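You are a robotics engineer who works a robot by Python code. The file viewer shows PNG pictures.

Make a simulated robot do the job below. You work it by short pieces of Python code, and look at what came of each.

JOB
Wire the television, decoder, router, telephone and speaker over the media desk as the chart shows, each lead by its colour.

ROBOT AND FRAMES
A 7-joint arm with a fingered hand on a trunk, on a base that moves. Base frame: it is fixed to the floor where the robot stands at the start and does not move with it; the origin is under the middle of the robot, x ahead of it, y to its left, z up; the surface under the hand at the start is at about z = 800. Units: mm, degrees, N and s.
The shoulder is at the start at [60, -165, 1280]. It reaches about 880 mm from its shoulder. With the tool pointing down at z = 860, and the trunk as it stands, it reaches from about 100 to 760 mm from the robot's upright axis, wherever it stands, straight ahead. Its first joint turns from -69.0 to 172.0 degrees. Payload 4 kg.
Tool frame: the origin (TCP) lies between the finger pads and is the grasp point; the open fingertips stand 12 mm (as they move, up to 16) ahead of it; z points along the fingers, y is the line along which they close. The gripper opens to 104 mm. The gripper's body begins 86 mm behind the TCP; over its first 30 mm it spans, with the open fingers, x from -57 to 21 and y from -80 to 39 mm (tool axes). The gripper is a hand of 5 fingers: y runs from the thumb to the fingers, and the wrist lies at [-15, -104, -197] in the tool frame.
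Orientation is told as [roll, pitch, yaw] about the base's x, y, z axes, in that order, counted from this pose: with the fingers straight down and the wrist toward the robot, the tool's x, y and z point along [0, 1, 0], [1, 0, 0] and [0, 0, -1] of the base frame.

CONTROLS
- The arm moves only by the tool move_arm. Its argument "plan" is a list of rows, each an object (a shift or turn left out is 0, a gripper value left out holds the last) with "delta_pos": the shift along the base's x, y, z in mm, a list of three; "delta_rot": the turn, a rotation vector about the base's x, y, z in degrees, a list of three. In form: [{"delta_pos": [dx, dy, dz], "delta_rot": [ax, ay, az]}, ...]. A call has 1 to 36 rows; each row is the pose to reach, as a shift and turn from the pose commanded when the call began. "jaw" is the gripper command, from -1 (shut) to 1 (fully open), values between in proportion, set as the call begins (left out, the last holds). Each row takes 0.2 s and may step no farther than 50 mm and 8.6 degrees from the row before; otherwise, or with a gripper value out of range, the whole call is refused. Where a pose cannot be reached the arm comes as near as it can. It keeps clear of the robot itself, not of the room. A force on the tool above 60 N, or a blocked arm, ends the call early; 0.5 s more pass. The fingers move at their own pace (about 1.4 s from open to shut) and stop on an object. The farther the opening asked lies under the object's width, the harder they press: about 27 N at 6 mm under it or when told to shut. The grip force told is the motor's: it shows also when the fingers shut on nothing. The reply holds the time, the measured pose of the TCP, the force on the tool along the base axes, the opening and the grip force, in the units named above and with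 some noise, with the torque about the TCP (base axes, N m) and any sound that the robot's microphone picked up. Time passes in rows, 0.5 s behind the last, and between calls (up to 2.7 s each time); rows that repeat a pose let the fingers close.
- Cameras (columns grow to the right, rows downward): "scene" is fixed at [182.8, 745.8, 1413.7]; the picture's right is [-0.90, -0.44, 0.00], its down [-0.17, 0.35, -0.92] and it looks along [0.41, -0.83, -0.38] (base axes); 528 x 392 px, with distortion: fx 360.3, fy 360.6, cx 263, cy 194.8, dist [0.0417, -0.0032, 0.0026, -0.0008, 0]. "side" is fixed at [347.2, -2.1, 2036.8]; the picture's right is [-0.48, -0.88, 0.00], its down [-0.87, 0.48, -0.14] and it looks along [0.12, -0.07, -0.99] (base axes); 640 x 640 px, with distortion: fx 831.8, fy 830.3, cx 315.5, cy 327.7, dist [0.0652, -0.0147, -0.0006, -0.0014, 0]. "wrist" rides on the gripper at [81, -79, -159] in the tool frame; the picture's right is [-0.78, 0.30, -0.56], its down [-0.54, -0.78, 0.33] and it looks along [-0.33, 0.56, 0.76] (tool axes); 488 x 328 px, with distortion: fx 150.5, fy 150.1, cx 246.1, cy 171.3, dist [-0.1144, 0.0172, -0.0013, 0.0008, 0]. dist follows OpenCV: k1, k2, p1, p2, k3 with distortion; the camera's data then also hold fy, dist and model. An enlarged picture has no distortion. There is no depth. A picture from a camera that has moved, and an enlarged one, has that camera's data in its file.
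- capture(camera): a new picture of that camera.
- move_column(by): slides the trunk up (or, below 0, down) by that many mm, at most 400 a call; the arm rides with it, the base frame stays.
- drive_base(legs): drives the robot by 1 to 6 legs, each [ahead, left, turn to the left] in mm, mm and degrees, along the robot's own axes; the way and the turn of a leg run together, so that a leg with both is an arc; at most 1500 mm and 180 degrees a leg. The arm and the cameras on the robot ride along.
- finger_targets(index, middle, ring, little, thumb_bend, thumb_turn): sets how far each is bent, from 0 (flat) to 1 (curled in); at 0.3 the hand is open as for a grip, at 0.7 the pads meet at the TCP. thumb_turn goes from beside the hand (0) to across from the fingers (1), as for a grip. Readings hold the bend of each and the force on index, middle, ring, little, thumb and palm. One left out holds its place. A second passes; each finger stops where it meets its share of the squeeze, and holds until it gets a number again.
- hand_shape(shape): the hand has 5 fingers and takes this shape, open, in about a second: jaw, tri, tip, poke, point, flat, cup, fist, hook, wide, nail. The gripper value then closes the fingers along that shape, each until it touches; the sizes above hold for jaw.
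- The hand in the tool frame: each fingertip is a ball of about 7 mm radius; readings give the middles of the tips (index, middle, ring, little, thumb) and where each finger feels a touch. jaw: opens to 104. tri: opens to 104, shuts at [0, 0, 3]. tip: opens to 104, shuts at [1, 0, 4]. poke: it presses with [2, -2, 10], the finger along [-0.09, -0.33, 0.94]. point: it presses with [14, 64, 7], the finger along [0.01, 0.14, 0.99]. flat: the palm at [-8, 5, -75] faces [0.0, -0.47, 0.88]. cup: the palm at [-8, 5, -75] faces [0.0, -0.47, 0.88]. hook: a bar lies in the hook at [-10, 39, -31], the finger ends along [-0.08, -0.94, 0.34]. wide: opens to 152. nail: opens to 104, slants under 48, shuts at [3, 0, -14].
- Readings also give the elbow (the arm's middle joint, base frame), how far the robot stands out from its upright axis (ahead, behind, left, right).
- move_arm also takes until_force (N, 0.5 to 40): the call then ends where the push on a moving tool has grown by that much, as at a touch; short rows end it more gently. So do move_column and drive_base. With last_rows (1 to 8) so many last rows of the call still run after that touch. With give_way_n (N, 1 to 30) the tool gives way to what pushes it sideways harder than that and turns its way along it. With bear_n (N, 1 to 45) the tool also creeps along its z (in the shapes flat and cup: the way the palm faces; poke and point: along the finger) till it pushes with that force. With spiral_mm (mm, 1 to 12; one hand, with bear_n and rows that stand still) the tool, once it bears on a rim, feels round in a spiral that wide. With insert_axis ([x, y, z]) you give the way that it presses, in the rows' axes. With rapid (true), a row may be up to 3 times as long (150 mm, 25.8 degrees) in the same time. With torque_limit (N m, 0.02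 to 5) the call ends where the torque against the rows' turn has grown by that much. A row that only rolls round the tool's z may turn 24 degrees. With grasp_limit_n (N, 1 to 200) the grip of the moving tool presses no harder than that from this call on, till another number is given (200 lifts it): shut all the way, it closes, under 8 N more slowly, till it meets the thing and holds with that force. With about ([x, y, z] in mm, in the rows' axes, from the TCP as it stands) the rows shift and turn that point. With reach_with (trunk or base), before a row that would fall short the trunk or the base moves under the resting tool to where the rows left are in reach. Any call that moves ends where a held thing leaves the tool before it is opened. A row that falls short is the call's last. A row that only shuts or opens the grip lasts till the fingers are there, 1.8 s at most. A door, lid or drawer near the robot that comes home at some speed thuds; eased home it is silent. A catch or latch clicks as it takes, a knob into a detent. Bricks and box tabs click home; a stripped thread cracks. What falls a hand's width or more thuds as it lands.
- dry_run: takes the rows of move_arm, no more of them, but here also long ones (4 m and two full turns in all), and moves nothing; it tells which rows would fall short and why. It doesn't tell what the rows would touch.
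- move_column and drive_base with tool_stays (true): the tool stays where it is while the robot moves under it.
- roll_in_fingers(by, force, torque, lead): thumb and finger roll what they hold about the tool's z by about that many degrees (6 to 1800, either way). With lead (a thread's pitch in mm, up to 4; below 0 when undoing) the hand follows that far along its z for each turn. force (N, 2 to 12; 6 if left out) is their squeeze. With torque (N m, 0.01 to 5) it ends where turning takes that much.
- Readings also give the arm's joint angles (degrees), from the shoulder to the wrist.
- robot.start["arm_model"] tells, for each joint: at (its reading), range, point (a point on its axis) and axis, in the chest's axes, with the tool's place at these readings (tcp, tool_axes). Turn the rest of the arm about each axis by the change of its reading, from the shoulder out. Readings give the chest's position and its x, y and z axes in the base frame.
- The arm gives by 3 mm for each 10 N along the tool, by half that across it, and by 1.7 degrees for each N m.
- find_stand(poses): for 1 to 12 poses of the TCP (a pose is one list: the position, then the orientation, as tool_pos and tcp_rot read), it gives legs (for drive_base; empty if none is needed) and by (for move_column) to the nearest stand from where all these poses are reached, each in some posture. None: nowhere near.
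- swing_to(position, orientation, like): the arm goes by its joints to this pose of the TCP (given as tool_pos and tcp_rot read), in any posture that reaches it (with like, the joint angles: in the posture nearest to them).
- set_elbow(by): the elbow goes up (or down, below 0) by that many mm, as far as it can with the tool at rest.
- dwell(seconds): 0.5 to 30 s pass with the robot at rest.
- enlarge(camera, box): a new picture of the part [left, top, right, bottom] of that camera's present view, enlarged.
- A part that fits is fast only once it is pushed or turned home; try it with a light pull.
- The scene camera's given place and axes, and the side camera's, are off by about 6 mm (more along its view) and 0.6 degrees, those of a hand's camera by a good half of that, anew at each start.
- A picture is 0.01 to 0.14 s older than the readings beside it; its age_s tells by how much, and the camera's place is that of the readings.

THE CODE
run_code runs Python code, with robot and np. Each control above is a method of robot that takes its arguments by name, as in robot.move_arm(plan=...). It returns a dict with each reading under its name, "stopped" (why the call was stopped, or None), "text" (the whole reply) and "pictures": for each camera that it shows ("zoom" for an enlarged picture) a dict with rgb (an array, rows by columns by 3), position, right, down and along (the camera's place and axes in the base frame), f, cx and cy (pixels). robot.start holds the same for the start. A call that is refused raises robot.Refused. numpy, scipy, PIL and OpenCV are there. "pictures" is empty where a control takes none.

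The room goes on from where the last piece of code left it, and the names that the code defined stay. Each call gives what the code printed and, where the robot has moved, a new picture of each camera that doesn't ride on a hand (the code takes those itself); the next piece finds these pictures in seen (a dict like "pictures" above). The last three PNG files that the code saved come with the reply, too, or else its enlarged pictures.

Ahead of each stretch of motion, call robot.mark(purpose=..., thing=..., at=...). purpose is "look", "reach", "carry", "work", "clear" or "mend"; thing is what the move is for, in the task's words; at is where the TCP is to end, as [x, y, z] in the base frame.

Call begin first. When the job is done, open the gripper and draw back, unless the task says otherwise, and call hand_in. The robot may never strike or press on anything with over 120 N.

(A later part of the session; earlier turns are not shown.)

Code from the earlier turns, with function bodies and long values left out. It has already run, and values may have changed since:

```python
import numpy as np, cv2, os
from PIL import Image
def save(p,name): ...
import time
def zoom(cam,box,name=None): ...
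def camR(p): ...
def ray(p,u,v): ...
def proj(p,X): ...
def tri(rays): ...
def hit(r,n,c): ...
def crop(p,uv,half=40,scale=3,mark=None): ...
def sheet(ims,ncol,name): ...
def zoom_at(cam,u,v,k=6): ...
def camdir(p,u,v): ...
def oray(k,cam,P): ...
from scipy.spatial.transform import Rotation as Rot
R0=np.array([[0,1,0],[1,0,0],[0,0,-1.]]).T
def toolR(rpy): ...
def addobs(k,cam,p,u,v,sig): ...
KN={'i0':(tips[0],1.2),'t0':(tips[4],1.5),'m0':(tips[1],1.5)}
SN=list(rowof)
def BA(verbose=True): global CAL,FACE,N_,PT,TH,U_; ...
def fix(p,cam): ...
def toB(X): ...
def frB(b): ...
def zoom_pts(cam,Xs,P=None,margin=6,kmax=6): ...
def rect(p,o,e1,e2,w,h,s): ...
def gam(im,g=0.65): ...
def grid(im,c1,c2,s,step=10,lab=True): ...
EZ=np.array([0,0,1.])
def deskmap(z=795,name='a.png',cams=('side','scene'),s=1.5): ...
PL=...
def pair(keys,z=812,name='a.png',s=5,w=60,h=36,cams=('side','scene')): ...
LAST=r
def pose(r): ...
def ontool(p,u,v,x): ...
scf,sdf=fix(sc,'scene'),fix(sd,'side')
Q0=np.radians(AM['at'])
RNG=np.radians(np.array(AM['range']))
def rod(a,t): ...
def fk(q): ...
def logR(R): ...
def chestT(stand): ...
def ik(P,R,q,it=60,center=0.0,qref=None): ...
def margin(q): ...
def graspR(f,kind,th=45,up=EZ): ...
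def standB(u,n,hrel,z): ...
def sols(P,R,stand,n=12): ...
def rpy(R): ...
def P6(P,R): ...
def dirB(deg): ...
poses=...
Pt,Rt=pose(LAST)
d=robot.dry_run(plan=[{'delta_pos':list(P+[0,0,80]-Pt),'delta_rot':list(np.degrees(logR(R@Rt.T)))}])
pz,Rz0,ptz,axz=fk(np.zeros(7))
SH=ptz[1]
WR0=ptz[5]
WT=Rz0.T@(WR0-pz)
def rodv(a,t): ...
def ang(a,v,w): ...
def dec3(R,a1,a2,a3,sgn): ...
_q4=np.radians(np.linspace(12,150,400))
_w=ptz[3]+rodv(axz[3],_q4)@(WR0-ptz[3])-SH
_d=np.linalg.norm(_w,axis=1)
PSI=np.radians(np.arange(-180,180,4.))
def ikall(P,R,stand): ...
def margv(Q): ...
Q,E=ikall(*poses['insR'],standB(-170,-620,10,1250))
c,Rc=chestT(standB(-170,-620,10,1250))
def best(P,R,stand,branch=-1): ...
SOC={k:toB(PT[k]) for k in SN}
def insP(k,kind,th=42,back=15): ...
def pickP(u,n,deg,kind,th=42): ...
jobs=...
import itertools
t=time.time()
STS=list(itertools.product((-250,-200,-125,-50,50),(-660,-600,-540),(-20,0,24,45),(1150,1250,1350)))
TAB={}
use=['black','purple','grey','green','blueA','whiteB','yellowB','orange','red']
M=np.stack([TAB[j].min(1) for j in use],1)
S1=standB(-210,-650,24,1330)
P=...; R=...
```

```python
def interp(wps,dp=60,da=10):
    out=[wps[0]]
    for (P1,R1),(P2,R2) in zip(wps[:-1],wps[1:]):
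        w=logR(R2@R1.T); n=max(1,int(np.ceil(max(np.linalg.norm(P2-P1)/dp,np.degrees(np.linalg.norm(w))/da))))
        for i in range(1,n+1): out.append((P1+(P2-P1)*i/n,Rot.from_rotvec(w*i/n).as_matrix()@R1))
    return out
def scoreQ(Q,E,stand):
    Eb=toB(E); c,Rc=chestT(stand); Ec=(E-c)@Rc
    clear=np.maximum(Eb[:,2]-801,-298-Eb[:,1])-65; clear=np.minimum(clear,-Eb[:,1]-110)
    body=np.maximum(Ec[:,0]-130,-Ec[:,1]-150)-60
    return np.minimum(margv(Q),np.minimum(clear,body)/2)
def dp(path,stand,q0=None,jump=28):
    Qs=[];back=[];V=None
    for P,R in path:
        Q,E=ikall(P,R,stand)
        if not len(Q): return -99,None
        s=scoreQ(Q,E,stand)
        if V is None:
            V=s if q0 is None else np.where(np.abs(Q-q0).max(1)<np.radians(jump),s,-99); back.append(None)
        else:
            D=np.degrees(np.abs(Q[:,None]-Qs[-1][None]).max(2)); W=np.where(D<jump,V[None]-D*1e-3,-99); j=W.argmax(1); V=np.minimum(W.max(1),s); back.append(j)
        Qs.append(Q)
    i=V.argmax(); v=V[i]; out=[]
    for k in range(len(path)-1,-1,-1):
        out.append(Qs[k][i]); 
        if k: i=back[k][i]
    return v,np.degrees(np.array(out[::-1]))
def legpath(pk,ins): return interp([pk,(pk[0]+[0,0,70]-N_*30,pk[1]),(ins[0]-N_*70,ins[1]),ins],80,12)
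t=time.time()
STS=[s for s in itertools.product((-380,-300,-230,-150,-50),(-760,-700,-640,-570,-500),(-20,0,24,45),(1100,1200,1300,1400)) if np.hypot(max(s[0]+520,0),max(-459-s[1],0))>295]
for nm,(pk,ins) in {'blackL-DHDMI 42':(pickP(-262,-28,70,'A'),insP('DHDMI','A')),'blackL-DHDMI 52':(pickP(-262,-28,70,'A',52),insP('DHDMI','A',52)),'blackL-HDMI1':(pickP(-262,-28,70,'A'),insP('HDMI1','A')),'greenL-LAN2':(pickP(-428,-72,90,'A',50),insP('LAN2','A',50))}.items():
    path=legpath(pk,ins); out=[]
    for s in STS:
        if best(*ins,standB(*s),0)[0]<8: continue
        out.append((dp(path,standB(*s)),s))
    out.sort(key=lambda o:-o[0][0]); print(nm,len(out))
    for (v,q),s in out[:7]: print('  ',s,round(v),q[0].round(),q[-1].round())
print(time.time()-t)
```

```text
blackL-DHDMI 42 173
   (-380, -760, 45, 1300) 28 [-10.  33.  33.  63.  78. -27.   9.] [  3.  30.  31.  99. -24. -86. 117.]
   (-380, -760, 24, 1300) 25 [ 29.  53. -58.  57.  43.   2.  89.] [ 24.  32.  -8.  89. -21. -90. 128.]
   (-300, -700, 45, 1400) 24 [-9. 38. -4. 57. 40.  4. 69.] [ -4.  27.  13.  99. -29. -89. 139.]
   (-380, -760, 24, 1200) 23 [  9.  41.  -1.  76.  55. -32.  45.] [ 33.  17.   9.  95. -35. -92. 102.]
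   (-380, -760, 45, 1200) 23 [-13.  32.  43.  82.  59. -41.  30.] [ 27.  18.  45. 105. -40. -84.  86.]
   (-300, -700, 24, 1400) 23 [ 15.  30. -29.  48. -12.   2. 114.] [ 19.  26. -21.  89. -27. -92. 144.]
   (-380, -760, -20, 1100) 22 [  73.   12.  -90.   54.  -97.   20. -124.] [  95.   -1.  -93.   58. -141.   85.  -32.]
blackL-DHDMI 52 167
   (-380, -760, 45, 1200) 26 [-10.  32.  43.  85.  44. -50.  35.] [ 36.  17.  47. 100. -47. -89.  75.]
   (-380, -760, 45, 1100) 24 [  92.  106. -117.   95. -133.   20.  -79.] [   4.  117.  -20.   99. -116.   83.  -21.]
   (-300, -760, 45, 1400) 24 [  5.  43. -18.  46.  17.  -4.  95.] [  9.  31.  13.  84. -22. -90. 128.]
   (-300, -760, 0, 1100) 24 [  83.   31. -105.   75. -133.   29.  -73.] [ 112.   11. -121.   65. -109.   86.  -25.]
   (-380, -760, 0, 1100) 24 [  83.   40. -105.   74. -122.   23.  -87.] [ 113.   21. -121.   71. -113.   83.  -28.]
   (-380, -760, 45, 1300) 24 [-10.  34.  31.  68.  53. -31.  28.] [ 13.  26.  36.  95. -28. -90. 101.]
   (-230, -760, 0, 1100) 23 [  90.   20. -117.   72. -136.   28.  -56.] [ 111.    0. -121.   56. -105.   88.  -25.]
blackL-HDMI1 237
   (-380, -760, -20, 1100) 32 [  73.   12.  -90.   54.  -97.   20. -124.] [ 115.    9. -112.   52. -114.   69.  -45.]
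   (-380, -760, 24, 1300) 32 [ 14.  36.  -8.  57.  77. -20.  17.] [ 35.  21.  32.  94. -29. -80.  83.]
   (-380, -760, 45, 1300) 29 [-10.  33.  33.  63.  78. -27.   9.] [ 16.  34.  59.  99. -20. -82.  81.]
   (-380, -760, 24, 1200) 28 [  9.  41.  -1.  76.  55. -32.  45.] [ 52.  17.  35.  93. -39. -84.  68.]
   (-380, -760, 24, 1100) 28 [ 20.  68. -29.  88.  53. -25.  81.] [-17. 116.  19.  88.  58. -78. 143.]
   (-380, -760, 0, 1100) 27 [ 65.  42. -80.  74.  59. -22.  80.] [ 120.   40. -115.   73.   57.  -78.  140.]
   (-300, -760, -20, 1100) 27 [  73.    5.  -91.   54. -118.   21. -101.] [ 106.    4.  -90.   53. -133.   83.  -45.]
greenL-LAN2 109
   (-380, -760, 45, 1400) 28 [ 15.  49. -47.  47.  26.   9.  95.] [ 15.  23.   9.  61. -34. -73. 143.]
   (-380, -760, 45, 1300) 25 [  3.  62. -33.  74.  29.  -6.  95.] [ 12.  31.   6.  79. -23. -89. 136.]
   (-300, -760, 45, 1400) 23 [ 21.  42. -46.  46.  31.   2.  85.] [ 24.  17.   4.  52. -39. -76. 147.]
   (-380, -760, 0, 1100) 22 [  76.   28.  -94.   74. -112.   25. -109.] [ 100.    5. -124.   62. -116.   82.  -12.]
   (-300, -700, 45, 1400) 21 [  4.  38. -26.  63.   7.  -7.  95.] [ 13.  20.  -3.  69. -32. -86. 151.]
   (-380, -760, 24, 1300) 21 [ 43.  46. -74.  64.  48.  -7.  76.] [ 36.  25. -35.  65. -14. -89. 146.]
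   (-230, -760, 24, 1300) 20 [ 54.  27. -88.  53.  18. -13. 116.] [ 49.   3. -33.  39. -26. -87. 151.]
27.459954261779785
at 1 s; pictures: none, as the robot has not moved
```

```python
def cycle(L):
    w=[]
    for i,(P,R) in enumerate(L):
        if i%2==0: w+=[(P+[0,0,70]-N_*30,R),(P,R),(P+[0,0,70]-N_*30,R)]
        else: w+=[(P-N_*70,R),(P,R),(P-N_*70,R)]
    return interp(w,80,12)
for s in [(-300,-700,45,1380),(-300,-700,45,1300),(-300,-700,24,1330),(-270,-670,40,1330),(-330,-720,45,1330),(-250,-650,30,1350)]:
    print(s,{j:round(dp(cycle(jobs[j]),standB(*s))[0]) for j in ['black','purple','grey','green','greenX','blueA','blueA2','blueB','whiteB','yellowB','orange','red']})
S1=standB(-300,-700,42,1350); print(S1)
v,qq=dp(cycle(jobs['black']),S1); print(v); print(qq[::3].round())
c,Rc=chestT(S1)
hov=(frB([-250,-90,900]),graspR(dirB(70),'A',42)); m,q1,e=best(*hov,S1); print(m,np.degrees(q1),e)
q1=np.radians(qq[0])
for t in np.linspace(0,1,11):
    p,R,pts,_=fk(Q0+(q1-Q0)*t); print(round(t,1),toB(c+Rc@p).round(),'wrist',toB(c+Rc@pts[5]).round(),'elbow',toB(c+Rc@pts[3]).round(),'cam',toB(c+Rc@(p+R@[81,-79,-159])).round())
```

```text
(-300, -700, 45, 1380) {'black': 9, 'purple': 10, 'grey': -99, 'green': 16, 'greenX': 24, 'blueA': 5, 'blueA2': 4, 'blueB': -99, 'whiteB': -99, 'yellowB': 16, 'orange': -99, 'red': 4}
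(-300, -700, 45, 1300) {'black': 17, 'purple': 5, 'grey': -99, 'green': 16, 'greenX': 30, 'blueA': 7, 'blueA2': 6, 'blueB': 17, 'whiteB': 4, 'yellowB': 14, 'orange': -99, 'red': 4}
(-300, -700, 24, 1330) {'black': 16, 'purple': 6, 'grey': -99, 'green': 14, 'greenX': 30, 'blueA': 8, 'blueA2': 11, 'blueB': -99, 'whiteB': -99, 'yellowB': 25, 'orange': -99, 'red': 18}
(-270, -670, 40, 1330) {'black': 13, 'purple': 1, 'grey': 7, 'green': 13, 'greenX': 26, 'blueA': 4, 'blueA2': 2, 'blueB': 19, 'whiteB': 12, 'yellowB': 16, 'orange': -99, 'red': 1}
(-330, -720, 45, 1330) {'black': 23, 'purple': 12, 'grey': -99, 'green': 22, 'greenX': 33, 'blueA': 12, 'blueA2': 5, 'blueB': 22, 'whiteB': -99, 'yellowB': 19, 'orange': -99, 'red': -99}
(-250, -650, 30, 1350) {'black': 11, 'purple': -5, 'grey': 13, 'green': 8, 'greenX': 23, 'blueA': 2, 'blueA2': 6, 'blueB': 15, 'whiteB': 18, 'yellowB': 17, 'orange': -99, 'red': -43}
(np.float64(109.05775784930857), np.float64(279.79672183126553), np.float64(18.146189950786685), 1350)
20.63986092432626
[[ -19.   24.   25.   91.   39.  -26.   49.]
 [ -26.   31.   17.  100.    1.  -30.  104.]
 [ -21.   31.   11.  115.  -21.  -75.  134.]
 [   1.   26.   12.  104.  -30.  -94.  131.]
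 [ -15.   20.   22.  116.  -32.  -86.  108.]
 [ -29.   28.   28.  111.  -23.  -71.   86.]
 [ -31.   24.   40.  101.  -17.  -49.   44.]
 [ -41.   36.   36.   87.   -9.  -35.   25.]
 [ -28.   25.   50.   81.    7.  -30.  -25.]
 [ -37.   24.   63.  103.   61.  -45.  -81.]
 [ -37.   37.   75.  105.   91.  -74. -102.]]
40.813857359791015 [-25.19  21.    28.98  99.79  38.74 -29.01  50.61] [ -42.64 -545.27 1059.02]
0.0 [-531. -237. 1389.] wrist [-450. -306. 1586.] elbow [-226. -207. 1379.] cam [-538. -351. 1547.]
0.1 [-584. -303. 1366.] wrist [-460. -270. 1550.] elbow [-236. -207. 1329.] cam [-552. -323. 1558.]
0.2 [-612. -354. 1388.] wrist [-465. -235. 1505.] elbow [-239. -214. 1278.] cam [-556. -264. 1551.]
0.3 [-622. -357. 1434.] wrist [-462. -201. 1452.] elbow [-236. -230. 1227.] cam [-553. -188. 1506.]
0.4 [-617. -299. 1471.] wrist [-452. -171. 1390.] elbow [-225. -253. 1178.] cam [-544. -126. 1418.]
0.5 [-598. -197. 1462.] wrist [-431. -149. 1321.] elbow [-208. -283. 1135.] cam [-525. -100. 1309.]
0.6 [-563.  -86. 1392.] wrist [-399. -136. 1249.] elbow [-184. -320. 1098.] cam [-496. -114. 1211.]
0.7 [-509.   -4. 1271.] wrist [-355. -134. 1175.] elbow [-156. -363. 1070.] cam [-456. -144. 1146.]
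0.8 [-437.   28. 1125.] wrist [-298. -146. 1106.] elbow [-124. -410. 1053.] cam [-402. -164. 1110.]
0.9 [-353.    6.  986.] wrist [-229. -171. 1045.] elbow [ -90. -460. 1047.] cam [-328. -162. 1082.]
1.0 [-262.  -58.  878.] wrist [-151. -210.  999.] elbow [ -56. -511. 1054.] cam [-229. -154. 1045.]
at 1 s; pictures: none, as the robot has not moved
```

```python
S1=standB(-320,-712,43,1330); print(S1); c,Rc=chestT(S1)
HP=np.array([[0,0,10],[0,65,5],[0,-68,5],[81,-79,-159],[-15,-104,-197],[-58,30,-80]])
def swingcheck(qa,qb,c,Rc,n=15):
    pa=fk(qa)[0];pb=fk(qb)[0]; dev=0;mn=-1e9;low=1e9;pts_=[]
    for t in np.linspace(0,1,n):
        p,R,pts,_=fk(qa+(qb-qa)*t); s=np.clip((p-pa)@(pb-pa)/((pb-pa)@(pb-pa)),0,1); dev=max(dev,np.linalg.norm(p-pa-s*(pb-pa)))
        H=toB(c+(p+HP@R.T)@Rc.T); mn=max(mn,H[:,1].max()); pts_.append(H[0])
    return dev,mn,np.array(pts_)
res=[]
for u in(-500,-420,-340,-260):
  for n in(-400,-320,-240):
    for z in(980,1080,1180):
      for deg in (70,100,130):
        P,R=frB([u,n,z]),graspR(dirB(deg),'A',42); Q,E=ikall(P,R,S1)
        if not len(Q): continue
        s=scoreQ(Q,E,S1)
        for q in Q[(s>15)&(Q[:,5]<0)&(np.abs(Q[:,4])<1.3)][::3]:
            dev,mn,_=swingcheck(Q0,q,c,Rc,9); res.append((dev,mn,u,n,z,deg,np.degrees(q).round()))
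res.sort(key=lambda r:r[0])
for r_ in res[:8]: print(r_)
print()
for r_ in sorted([r for r in res if r[5]==70],key=lambda r:r[0])[:8]: print(r_)
```

```text
(np.float64(106.17088289387355), np.float64(302.94118019588666), np.float64(19.146189950786685), 1330)
(np.float64(106.21425045585924), np.float64(-155.91859982715562), -340, -240, 980, 100, array([ -51.,  116.,  -29.,  125.,  -64.,  -57., -142.]))
(np.float64(114.8269828111775), np.float64(-153.57368085090422), -420, -240, 980, 100, array([-42.,  80.,  -4., 127., -25., -27., 155.]))
(np.float64(115.74466529986185), np.float64(-164.95970620293167), -340, -240, 980, 100, array([ -36.,  108.,  -36.,  125.,  -66.,  -47., -148.]))
(np.float64(117.47135486647194), np.float64(-191.94796414422586), -500, -320, 980, 130, array([ 44.,  79., -89., 123., -18., -10., 142.]))
(np.float64(128.47825654538218), np.float64(-171.4383737816097), -420, -240, 980, 100, array([-43.,  69.,   3., 127.,  -8., -24., 131.]))
(np.float64(133.75004970331824), np.float64(-175.85793020442452), -340, -240, 980, 100, array([  -4.,  101.,  -61.,  125.,  -66.,  -37., -154.]))
(np.float64(144.8188853907759), np.float64(-167.1877255582482), -420, -240, 980, 100, array([-41.,  59.,   7., 127.,  12., -24., 104.]))
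(np.float64(147.0581128344361), np.float64(-191.94796414422586), -500, -320, 980, 130, array([  4.,  74., -42., 123.,  35., -12.,  82.]))
at 1 s; pictures: none, as the robot has not moved
```

```python
for z in (1280,1330):
    print(z,{j:round(dp(cycle(jobs[j]),standB(-325,-715,43,z))[0]) for j in ['black','purple','green','greenX','blueB']})
S1=standB(-325,-715,43,1280); print(S1); c,Rc=chestT(S1)
res=[]
for u in(-400,-360,-320):
  for n in(-240,-200,-160):
    for z in(920,960):
      for deg in (70,80,90,100):
        P,R=frB([u,n,z]),graspR(dirB(deg),'A',42); Q,E=ikall(P,R,S1)
        if not len(Q): continue
        s=scoreQ(Q,E,S1)
        for q in Q[(s>15)&(Q[:,5]<-0.2)&(np.abs(Q[:,4])<1.3)&(Q[:,6]>0)&(Q[:,6]<2.2)][::2]:
            dev,mn,pp=swingcheck(Q0,q,c,Rc,9); res.append((round(dev),round(mn),u,n,z,deg,np.degrees(q).round(),round(pp[:,0].min())))
res.sort(key=lambda r:r[0])
for dg in (80,90,100):
    for r_ in [r for r in res if r[5]==dg][:5]: print(r_)
```

```text
1280 {'black': 19, 'purple': 7, 'green': 18, 'greenX': 30, 'blueB': 16}
1330 {'black': 23, 'purple': 10, 'green': 22, 'greenX': 32, 'blueB': 22}
(np.float64(105.44916415501478), np.float64(308.72729478704196), np.float64(19.146189950786685), 1280)
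(132, -95, -360, -160, 960, 80, array([-49.,  60.,  22., 126.,   7., -34., 121.]), -642)
(135, -95, -400, -160, 960, 80, array([-36.,  61.,  10., 126.,   5., -41., 123.]), -653)
(137, -95, -360, -160, 920, 80, array([-44.,  56.,  13., 121.,   1., -31., 123.]), -656)
(140, -95, -400, -160, 920, 80, array([-32.,  57.,   3., 121.,  -1., -37., 123.]), -666)
(141, -95, -360, -160, 960, 80, array([-45.,  53.,  22., 126.,  14., -35., 109.]), -643)
(122, -95, -400, -160, 960, 90, array([-44.,  69.,  15., 122.,  10., -27., 121.]), -636)
(126, -95, -360, -160, 920, 90, array([-49.,  64.,  16., 116.,   5., -18., 121.]), -639)
(128, -95, -400, -160, 920, 90, array([-36.,  65.,   4., 117.,   4., -24., 122.]), -650)
(130, -135, -400, -200, 960, 90, array([-49.,  66.,  16., 128.,   3., -30., 126.]), -638)
(131, -95, -400, -160, 960, 90, array([-39.,  62.,  15., 122.,  20., -29., 106.]), -637)
(117, -97, -400, -160, 960, 100, array([-48.,  73.,  18., 117.,  28., -14., 103.]), -614)
(122, -97, -400, -160, 920, 100, array([-37.,  69.,   5., 112.,  23., -12., 103.]), -630)
(125, -137, -400, -200, 920, 100, array([-44.,  67.,   9., 118.,   7., -15., 116.]), -635)
(128, -88, -400, -160, 960, 100, array([-42.,  67.,  17., 117.,  43., -18.,  83.]), -614)
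(131, -173, -400, -240, 920, 100, array([-50.,  65.,  10., 125.,  -5., -19., 125.]), -639)
at 1 s; pictures: none, as the robot has not moved
```

```python
for z in (1550,1650,1750): print('shelf edge',toB(hit(ray(sdf,320,85),EZ,z)))
def leg_to(stand,cur=None):
    x,y,h=LAST['robot x, y, heading'] if cur is None else cur
    d=rod(EZ,-np.radians(h))@np.array([stand[0]-x,stand[1]-y,0]); t=np.radians(stand[2]-h)
    V=np.array([[np.sin(t)/t,-(1-np.cos(t))/t],[(1-np.cos(t))/t,np.sin(t)/t]]) if abs(t)>1e-4 else np.eye(2)
    v=np.linalg.solve(V,d[:2]); return [float(v[0]),float(v[1]),float(np.degrees(t))]
def show(r,full=False):
    global LAST; LAST=r
    if full: print(r['text']); return
    P,R=pose(r); F=np.array(r['contact_force'])
    print('t',r['time'],'stop:',r['stopped'],'| B',toB(P).round(1),'F(u,n,z)',np.array([F@U_,F@N_,F[2]]).round(1),'gap',r['finger_gap'],'grip',r['finger_force'],'q',np.round(r['joint angles']).astype(int).tolist(),'elb',toB(r['elbow']).round())
    known=('time','tool_pos','tcp_rot','contact_force','ft_torque','finger_gap','finger_force','shape','bend','finger forces','fingertips','joint angles','elbow','trunk travel left (down, up)','robot x, y, heading','stands out','chest position','chest axes')
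    for l in r['text'].split('\n'):
        if not l.startswith(known): print('   >',l)
leg=leg_to(S1); print(leg)
robot.mark(purpose='reach',thing='black lead',at=[float(v) for v in frB([-262,-28,808])])
r=robot.drive_base(legs=[leg]); show(r,True); print(toB([*r['robot x, y, heading'][:2],0]))
```

```text
shelf edge [-119.79 -153.64 1550.  ]
shelf edge [-124.14 -198.67 1650.  ]
shelf edge [-128.48 -243.69 1750.  ]
[156.34842759770765, 289.40252626568696, 19.146189950786685]
time: 3.5
tool_pos: [624.2, 356.6, 1315.8]
tcp_rot: [0.1, 0.2, 20.3]
contact_force: [0.3, 0.0, -0.2]
ft_torque: [0.0, -0.02, -0.02]
finger_gap: 103.8
finger_force: 0.1
shape: tip
bend: [0.3, 0.93, 0.95, 0.96, 0.3, 0.97]
finger forces: [0.0, 0.0, 0.1, 0.0, 0.1, 0.0]
fingertips: [[-0.3, 57.8, 1.6], [-8.8, -3.9, -47.5], [-25.4, -7.8, -54.4], [-35.9, -8.3, -61.2], [-0.1, -59.7, 2.6]]
joint angles: [93.1, 43.1, -48.5, 110.6, -108.3, 113.0, -125.2]
elbow: [535.9, 59.9, 1306.5]
trunk travel left (down, up): [-775.0, 135.0]
robot x, y, heading: [102.2, 315.3, 20.4]
stands out: [570.0, 240.0, 240.0, 469.0]
chest position: [107.0, 314.4, 1280.1]
chest axes: [[0.9379, 0.3469, -0.0028], [-0.3469, 0.9379, 0.0021], [0.0033, -0.001, 1.0]]
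[-329.7  -720.63    0.  ]
at 4 s; pictures: scene, side
```

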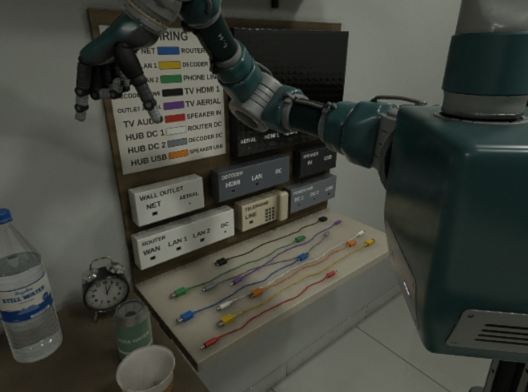

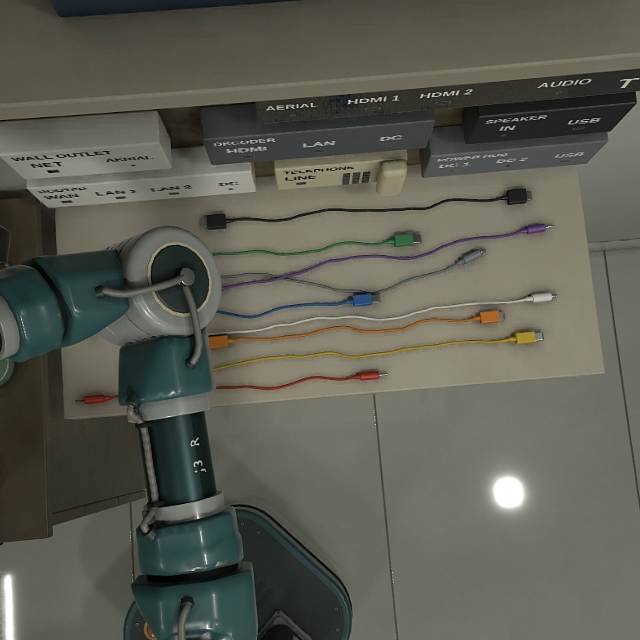

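```python
STYPE={k:'rj' for k in ['NET','WAN','LAN1','LAN2','DLAN','LINE']}; STYPE.update({k:'hdmi' for k in['DHDMI','HDMI1','HDMI2']}); STYPE.update({k:'usb' for k in['HUSB','SUSB']})
STYPE.update({k:'dc' for k in['RDC','DDC','DC1','DC2']}); STYPE.update({'OAER':'aer','TAER':'aer','SIN':'aud','AUDIO':'aud'})
SSZ={'rj':(13,9),'hdmi':(15.5,5.5),'usb':(13,5.5),'dc':(6.5,6.5),'aer':(5.5,5.5),'aud':(4.5,4.5)}
def sock_find(p,k,search=5,s=8):
    w,h=SSZ[STYPE[k]]; W=w+5+2*search;H=h+5+2*search
    im=rect(p,PT[k],U_,EZ,W,H,s); g=cv2.GaussianBlur(im.astype(np.float32).mean(2),(0,0),1.5)
    bg=np.median(g); a=np.abs(g-bg)
    hw,hh=int((w/2+2.2)*s),int((h/2+2.2)*s); cy,cx=g.shape[0]//2,g.shape[1]//2; bestv=(-2,0,0)
    for st,rng in((3,search*s-1),(1,3)):
        bx,by=bestv[1:]
        for dy in range(by-rng,by+rng+1,st):
            for dx in range(bx-rng,bx+rng+1,st):
                if max(abs(dx),abs(dy))>search*s: continue
                t=a[cy+dy-hh:cy+dy+hh+1,cx+dx-hw:cx+dx+hw+1]; t=t-t.mean(); v=(t*t[::-1,::-1]).sum(); 
                if v>bestv[0]: bestv=(v,dx,dy); nc=v/((t*t).sum()+1e-6)
    _,dx,dy=bestv; du=(cx+dx-W*s/2)/s; dz=-(cy+dy-H*s/2)/s
    im=gam(im); cv2.drawMarker(im,(cx+dx,cy+dy),(255,0,0),cv2.MARKER_CROSS,14,1); im=cv2.resize(im,(200,160)); cv2.putText(im,'%s %s %.2f'%(k,p['cam'][:2],nc),(3,150),0,0.5,(255,255,0),1)
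    return du,dz,nc,im
PEND=[]
def sock_obs(items,name='a.png',search=5):
    global PEND; PEND=[]; ims=[]; pw=None
    for k,cam in items:
        if cam=='wrist' and pw is None: pw=robot.capture(camera='wrist')['pictures']['wrist']
        p=zoom_pts(cam,[PT[k]],pw if cam=='wrist' else None); du,dz,nc,im=sock_find(p,k,search); ims.append(im)
        uv=proj(p,PT[k]+du*U_+dz*EZ); PEND.append((k,cam,p['raw'],uv)); print(k,cam,'du %.2f dz %.2f nc %.2f'%(du,dz,nc))
    sheet(ims,min(6,len(ims)),name)
def commit(skip=()):
    for i,(k,cam,p,uv) in enumerate(PEND):
        if i not in skip: addobs(k,cam,p,uv[0],uv[1],{'scene':0.0003,'side':0.00015,'wrist':0.0012}[cam])
    PEND.clear()
def tipsW(r=None):
    r=r or LAST; P,R=pose(r); return np.array(r['fingertips'])@R.T+P
def tipview(cam,idx=(0,4),k=2,r=None):
    T=tipsW(r)[list(idx)]; p=zoom_pts(cam,T,margin=8); im=cv2.resize(gam(p['rgb']),None,fx=k,fy=k,interpolation=cv2.INTER_CUBIC)
    for X in T:
        t=(proj(p,X)+0.5)*k-0.5; rr=7.5*p['f']/((X-p['position'])@p['along'])*k; cv2.circle(im,(int(round(t[0])),int(round(t[1]))),int(rr),(255,0,0),1); print(cam,t,round(rr,1))
    return p,im
sock_obs([('DDC','side'),('DC1','side')]+[(k,'wrist') for k in['NET','OAER','WAN','LAN1','LAN2','RDC','DHDMI']])
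p1,im=tipview('scene'); Image.fromarray(im).save('b.png')
Image.fromarray(cv2.resize(gam(robot.capture(camera='wrist')['pictures']['wrist']['rgb']),None,fx=2,fy=2)).save('c.png')
```

```text
DDC side du -0.12 dz 0.25 nc 0.94
DC1 side du -0.12 dz 0.38 nc 0.96
NET wrist du -3.38 dz 5.00 nc 0.26
OAER wrist du 0.75 dz -0.75 nc 1.00
WAN wrist du 0.62 dz -1.38 nc 1.00
LAN1 wrist du -0.88 dz -0.62 nc 0.65
LAN2 wrist du 0.62 dz -1.12 nc 1.00
RDC wrist du 0.75 dz -1.00 nc 1.00
DHDMI wrist du 0.62 dz -0.75 nc 0.97
scene [ 98.19 381.74] 56.8
scene [955.56 406.23] 58.1
at 4 s; pictures: a.png, b.png, c.png
```

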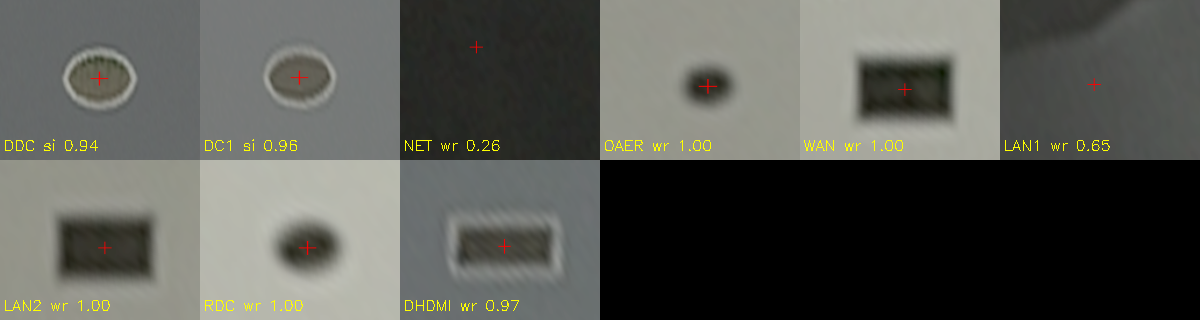

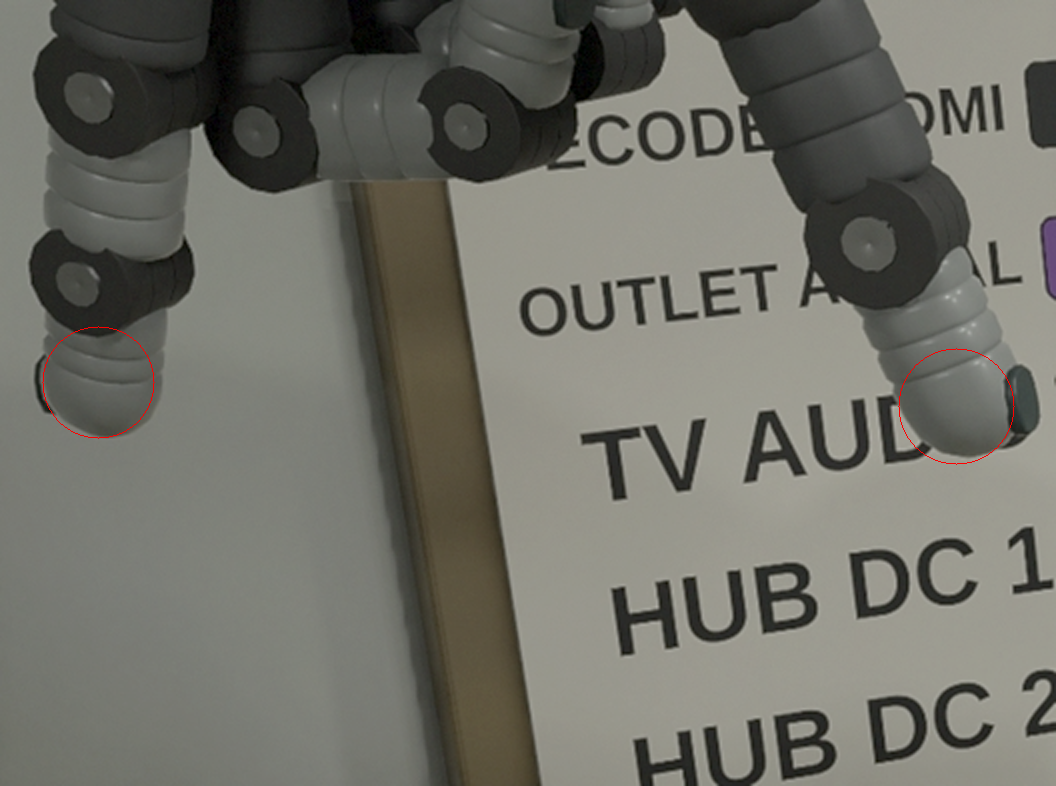

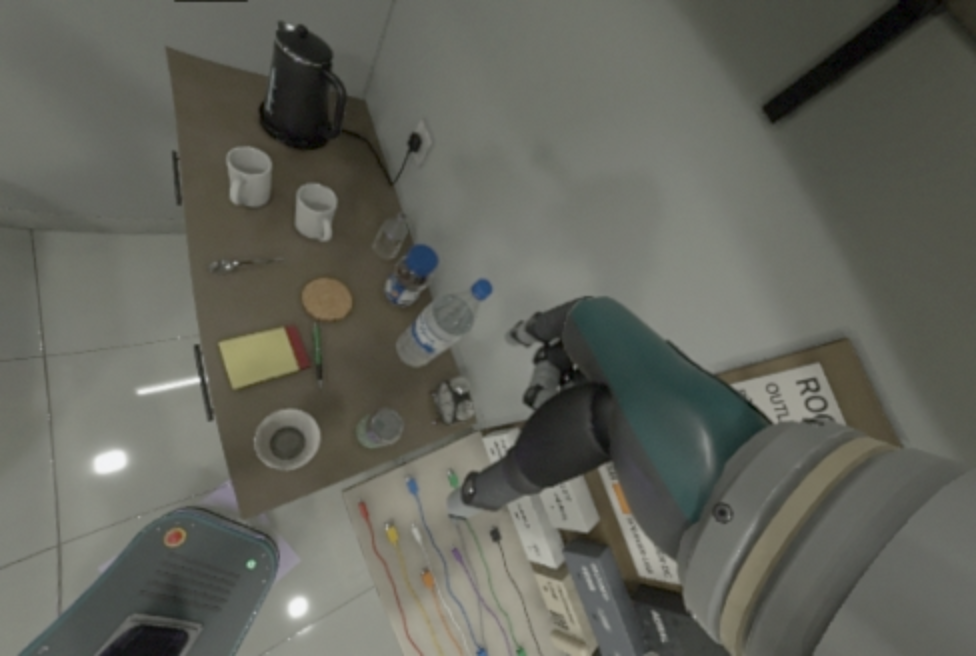

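```python
commit(skip=(2,5))
T=tipsW(); KN['i1']=(T[0],1.2); KN['t1']=(T[4],1.2)
addobs('i1','scene',p1['raw'],103/2-.25,379/2-.25,0.0008); addobs('t1','scene',p1['raw'],960/2-.25,399/2-.25,0.0008)
xb=BA(); SOC={k:toB(PT[k]) for k in SN}
def curstand(r=None):
    r=r or LAST; x,y,h=r['robot x, y, heading']; return (x,y,h,r['chest position'][2])
S1=curstand(); c,Rc=chestT(S1); qn=np.radians(LAST['joint angles'])
P,R=frB([-360,-165,925]),graspR(dirB(88),'A',42); Q,E=ikall(P,R,S1)
i=np.abs(Q-np.radians([-43,56,16,116,12,-18,110])).max(1).argmin(); qs=Q[i]; print(np.degrees(qs).round(),toB(E[i]),swingcheck(qn,qs,c,Rc)[:2])
for t in np.linspace(0,1,11):
    p,R_,pts,_=fk(qn+(qs-qn)*t); print(round(t,1),toB(c+Rc@p).round(),'wrist',toB(c+Rc@pts[5]).round(),'elbow',toB(c+Rc@pts[3]).round(),'cam',toB(c+Rc@(p+R_@[81,-79,-159])).round())
SW=(P,R,qs)
```

```text
scene [ 1.14 -1.54 -4.35] [ 0.01 -0.58 -0.28] +- [1.68 1.35 1.68] [0.08 0.1  0.06]
side [-2.16  2.79  5.95] [ 0.07 -0.03 -0.05] +- [1.38 1.17 1.27] [0.04 0.08 0.07]
wrist [-3.52 -3.66  1.87] [0.29 0.29 0.11] +- [0.81 0.77 1.07] [0.08 0.08 0.04]
heading -23.77888637795776 0.06799816769669839 face [ 687.03  891.31 1015.99 1135.69] [1.06 1.18 1.01 0.9 ]
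{'WAN': -459.3, 'LAN1': -384.6, 'LAN2': -309.7, 'RDC': -229.9, 'LINE': -130.0, 'DC1': 84.4, 'DC2': 164.4, 'HUSB': 244.2, 'NET': -439.3, 'OAER': -339.5, 'DHDMI': -194.8, 'DLAN': -105.0, 'DDC': -15.2, 'SIN': 129.5, 'SUSB': 224.3, 'TAER': -134.8, 'HDMI1': -45.0, 'HDMI2': 34.9, 'AUDIO': 164.5} [0.94 0.89 0.85]
rms 0.48936284036156874 [('i0', 'scene', np.float64(1.1)), ('i0', 'wrist', np.float64(1.1)), ('t0', 'wrist', np.float64(0.9)), ('t0', 'scene', np.float64(0.9)), ('RDC', 'wrist', np.float64(0.8)), ('LINE', 'wrist', np.float64(0.8))]
[-49.  57.  21. 118.  17. -20. 106.] [  39.2  -452.09 1149.39] (np.float64(133.7911208111995), np.float64(-99.86126017858555))
0.0 [-579. -267. 1319.] wrist [-495. -332. 1516.] elbow [-275. -225. 1309.] cam [-582. -381. 1478.]
0.1 [-617. -319. 1270.] wrist [-498. -292. 1458.] elbow [-265. -225. 1248.] cam [-594. -336. 1463.]
0.2 [-636. -360. 1257.] wrist [-491. -259. 1395.] elbow [-244. -236. 1192.] cam [-593. -270. 1425.]
0.3 [-644. -368. 1263.] wrist [-476. -236. 1330.] elbow [-216. -255. 1144.] cam [-576. -205. 1347.]
0.4 [-641. -340. 1265.] wrist [-452. -221. 1266.] elbow [-180. -281. 1107.] cam [-543. -173. 1241.]
0.5 [-628. -288. 1243.] wrist [-419. -216. 1207.] elbow [-140. -312. 1082.] cam [-497. -188. 1139.]
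0.6 [-600. -234. 1196.] wrist [-381. -218. 1156.] elbow [ -99. -345. 1072.] cam [-447. -239. 1075.]
0.7 [-558. -192. 1130.] wrist [-338. -227. 1113.] elbow [ -58. -378. 1074.] cam [-405. -290. 1060.]
0.8 [-503. -166. 1058.] wrist [-293. -241. 1080.] elbow [ -20. -408. 1089.] cam [-373. -311. 1078.]
0.9 [-437. -158.  989.] wrist [-249. -257. 1058.] elbow [  13. -433. 1115.] cam [-343. -290. 1096.]
1.0 [-360. -165.  925.] wrist [-207. -275. 1046.] elbow [  39. -452. 1149.] cam [-299. -246. 1092.]
at 4 s; pictures: none, as the robot has not moved
```

```python
def L(v): return [float(x) for x in v]
P,R,qs=SW
r=robot.swing_to(position=L(P),orientation=L(rpy(R)),like=L(np.degrees(qs))); show(r,True)
CMD=[P.copy(),R.copy()]
Pm,Rm=pose(r); print(Pm-P,np.degrees(logR(Rm@R.T)))
```

```text
time: 9.4
tool_pos: [622.6, 118.8, 924.5]
tcp_rot: [47.9, 0.0, -25.8]
contact_force: [-0.2, 0.1, -0.7]
ft_torque: [0.01, -0.01, 0.02]
finger_gap: 103.9
finger_force: 0.1
shape: tip
bend: [0.3, 0.93, 0.95, 0.96, 0.3, 0.97]
finger forces: [0.0, 0.1, 0.0, 0.0, 0.0, 0.0]
fingertips: [[-0.3, 57.8, 1.6], [-8.8, -3.9, -47.5], [-25.4, -7.8, -54.4], [-35.9, -8.3, -61.2], [-0.1, -59.7, 2.6]]
joint angles: [-47.9, 55.0, 20.8, 118.7, 19.1, -22.1, 101.4]
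elbow: [192.4, -128.0, 1141.3]
trunk travel left (down, up): [-775.0, 135.0]
robot x, y, heading: [102.2, 315.6, 20.4]
stands out: [474.0, 240.0, 240.0, 526.0]
chest position: [104.5, 310.4, 1280.6]
chest axes: [[0.938, 0.3467, -0.0003], [-0.3467, 0.938, 0.0037], [0.0015, -0.0034, 1.0]]
[-0.26 -0.15 -0.5 ] [-0.09  0.04 -0.02]
at 9 s; pictures: scene, side
```

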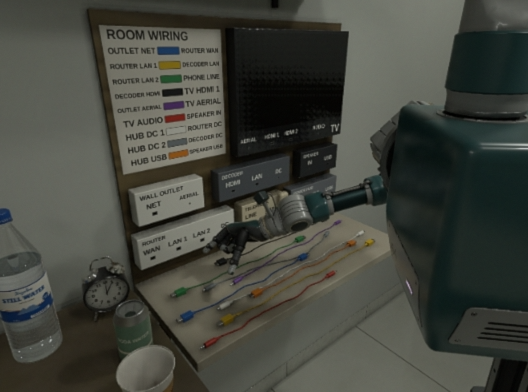

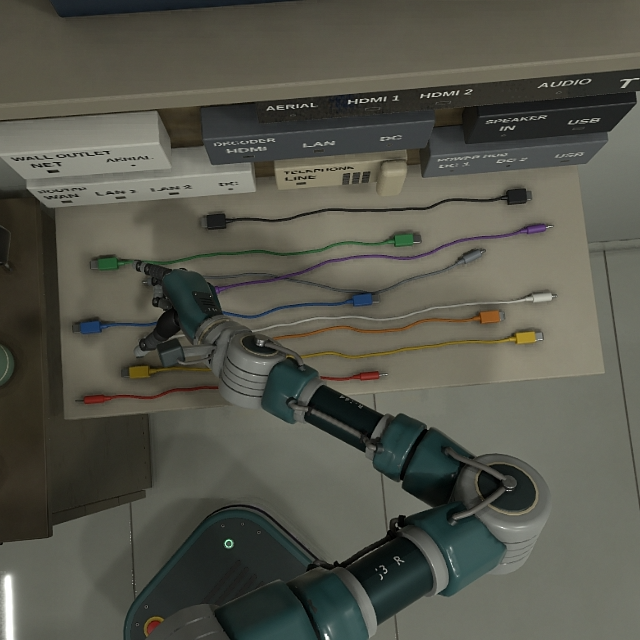

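```python
sock_obs([(k,'wrist') for k in['NET','OAER','WAN','LAN1','LAN2','RDC','DHDMI','TAER']])
p1,im=tipview('scene'); Image.fromarray(im).save('b.png')
p2,im=tipview('side'); Image.fromarray(im).save('c.png')
```

```text
NET wrist du 2.25 dz -1.38 nc 1.00
OAER wrist du 1.88 dz -1.50 nc 1.00
WAN wrist du 2.50 dz -0.62 nc 1.00
LAN1 wrist du 2.12 dz -0.88 nc 1.00
LAN2 wrist du 1.75 dz -0.88 nc 1.00
RDC wrist du 1.25 dz -0.75 nc 1.00
DHDMI wrist du 1.25 dz -1.50 nc 0.96
TAER wrist du -4.88 dz 4.88 nc 0.00
scene [381.57 266.65] 34.8
scene [673.39 522.78] 38.4
side [631.87 125.1 ] 66.2
side [ 645.48 1155.79] 67.2
at 9 s; pictures: a.png, b.png, c.png
```

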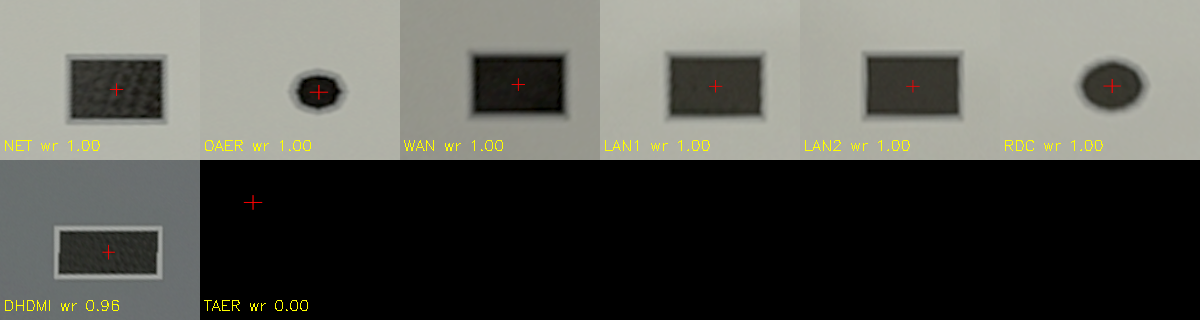

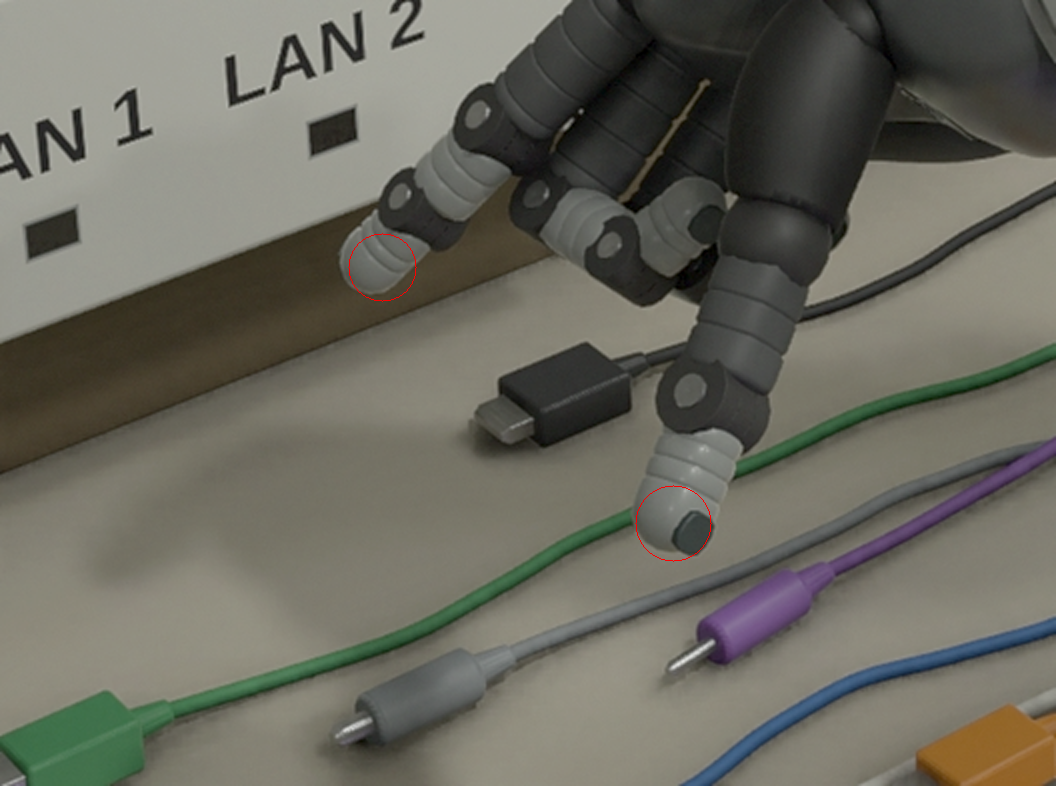

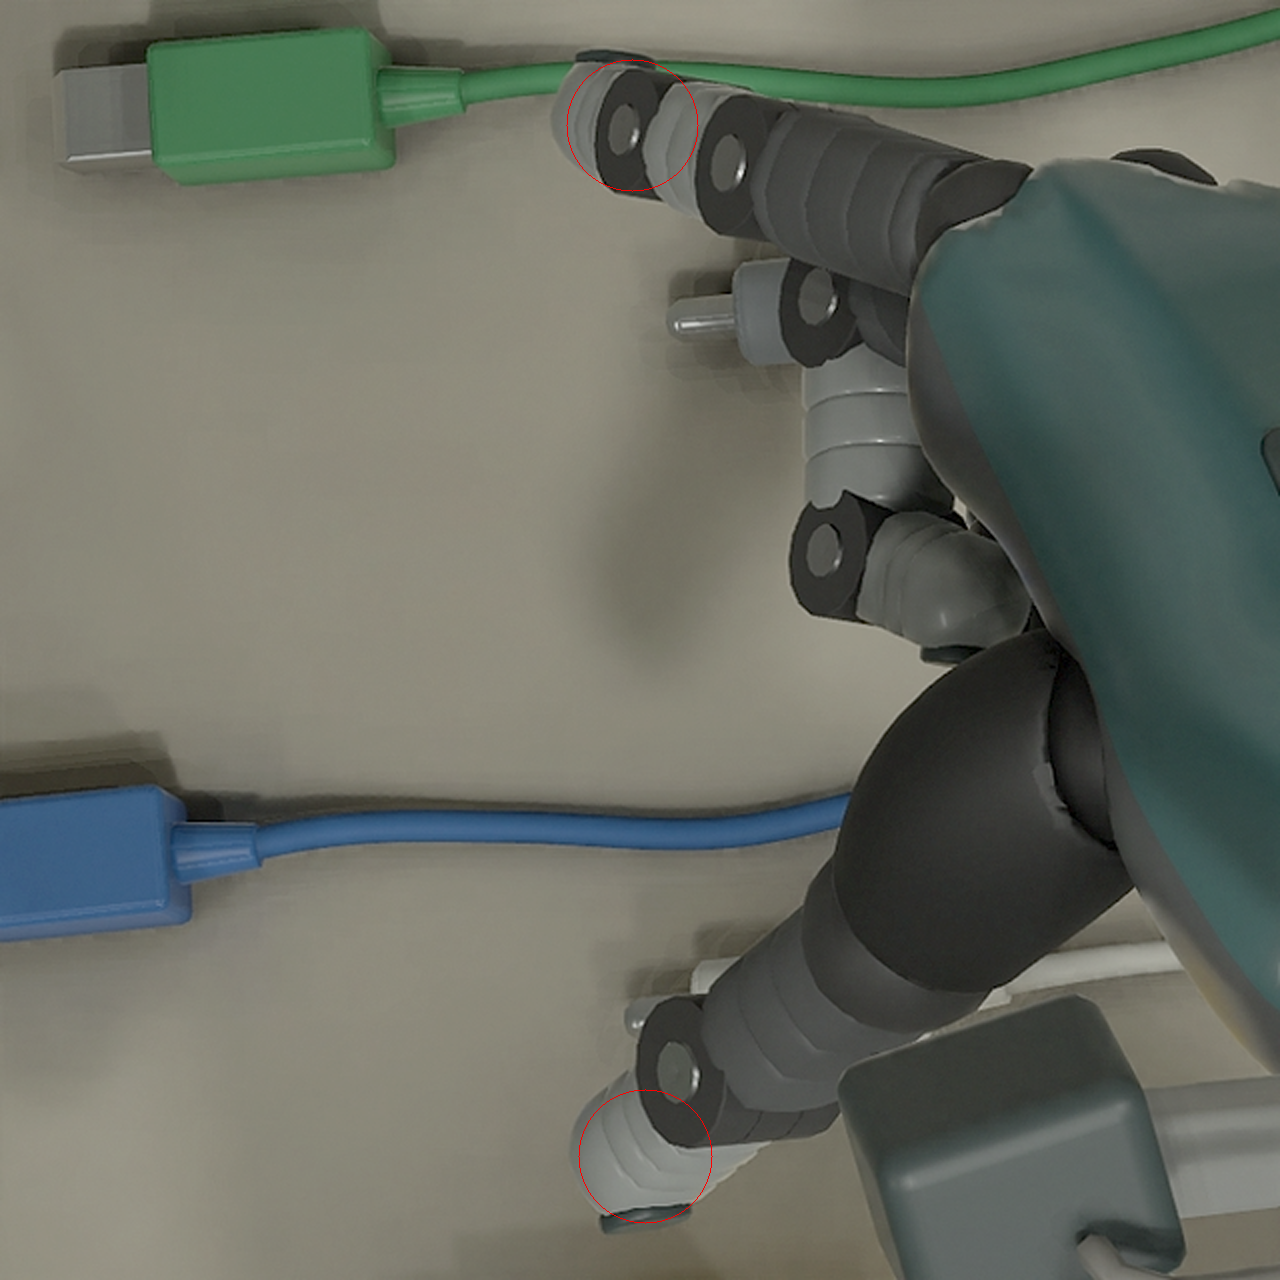

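```python
commit(skip=(7,))
Pm,Rm=pose(LAST); KN['i2']=(Pm+Rm@[0.3,57.8,2.1],1.2); KN['t2']=(Pm+Rm@[0.3,-59.5,2.3],1.2)
def ao(k,cam,p,x,y,sig,s=2): addobs(k,cam,p['raw'],(x+.5)/s-.5,(y+.5)/s-.5,sig)
ao('i2','scene',p1,373,260,0.0007); ao('t2','scene',p1,672,513,0.0007); ao('i2','side',p2,616,121,0.0004); ao('t2','side',p2,636,1150,0.0004)
xb=BA(); SOC={k:toB(PT[k]) for k in SN}
for k in KN: print(k,toB(PT[k])-toB(KN[k][0]))
PL.update({'blackR':(197,-20),'purpleR':(222,-67),'greyR':(122,-100),'greenR':(22,-70),'blueR':(-53,-158),'whiteR':(220,-181),'orangeR':(137,-196)})
pair(['blackL','blackR','purpleL','greyL','greenR','redL'],z=807,name='a.png')
p=zoom_pts('scene',[frB([-240,0,880])]); Image.fromarray(grid(gam(rect(p,frB([-230,0,880]),U_,EZ,120,70,6)),-230,880,6)).save('b.png')
```

```text
scene [ 0.37 -1.22 -3.21] [-0.06 -0.54 -0.32] +- [1.26 1.17 1.01] [0.06 0.07 0.04]
side [-3.43  3.04  7.88] [ 0.07  0.04 -0.02] +- [1.1  0.89 0.87] [0.03 0.06 0.05]
wrist [-5.45 -3.4   2.54] [0.25 0.41 0.1 ] +- [0.47 0.59 0.67] [0.05 0.05 0.03]
heading -23.793377850342033 0.04701736466785542 face [ 686.99  889.57 1014.23 1133.96] [0.71 0.73 0.6  0.53]
{'WAN': -459.1, 'LAN1': -384.5, 'LAN2': -309.5, 'RDC': -229.8, 'LINE': -130.0, 'DC1': 84.5, 'DC2': 164.5, 'HUSB': 244.4, 'NET': -439.2, 'OAER': -339.5, 'DHDMI': -194.9, 'DLAN': -105.0, 'DDC': -15.2, 'SIN': 129.5, 'SUSB': 224.3, 'TAER': -135.0, 'HDMI1': -45.2, 'HDMI2': 34.7, 'AUDIO': 164.4} [0.72 0.7  0.69]
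rms 0.5923157398822944 [('t0', 'scene', np.float64(1.5)), ('t0', 'wrist', np.float64(1.3)), ('NET', 'wrist', np.float64(1.1)), ('i0', 'scene', np.float64(1.1)), ('RDC', 'wrist', np.float64(1.1)), ('OAER', 'wrist', np.float64(1.0))]
i0 [-0.42  0.18 -0.96]
t0 [-0.19 -0.57 -2.37]
m0 [-0.1  -0.73 -0.78]
i1 [ 0.3  -0.27 -1.29]
t1 [ 0.23 -0.23 -0.69]
i2 [-0.41  0.29  0.25]
t2 [-0.14  0.23  0.33]
at 9 s; pictures: a.png, b.png
```

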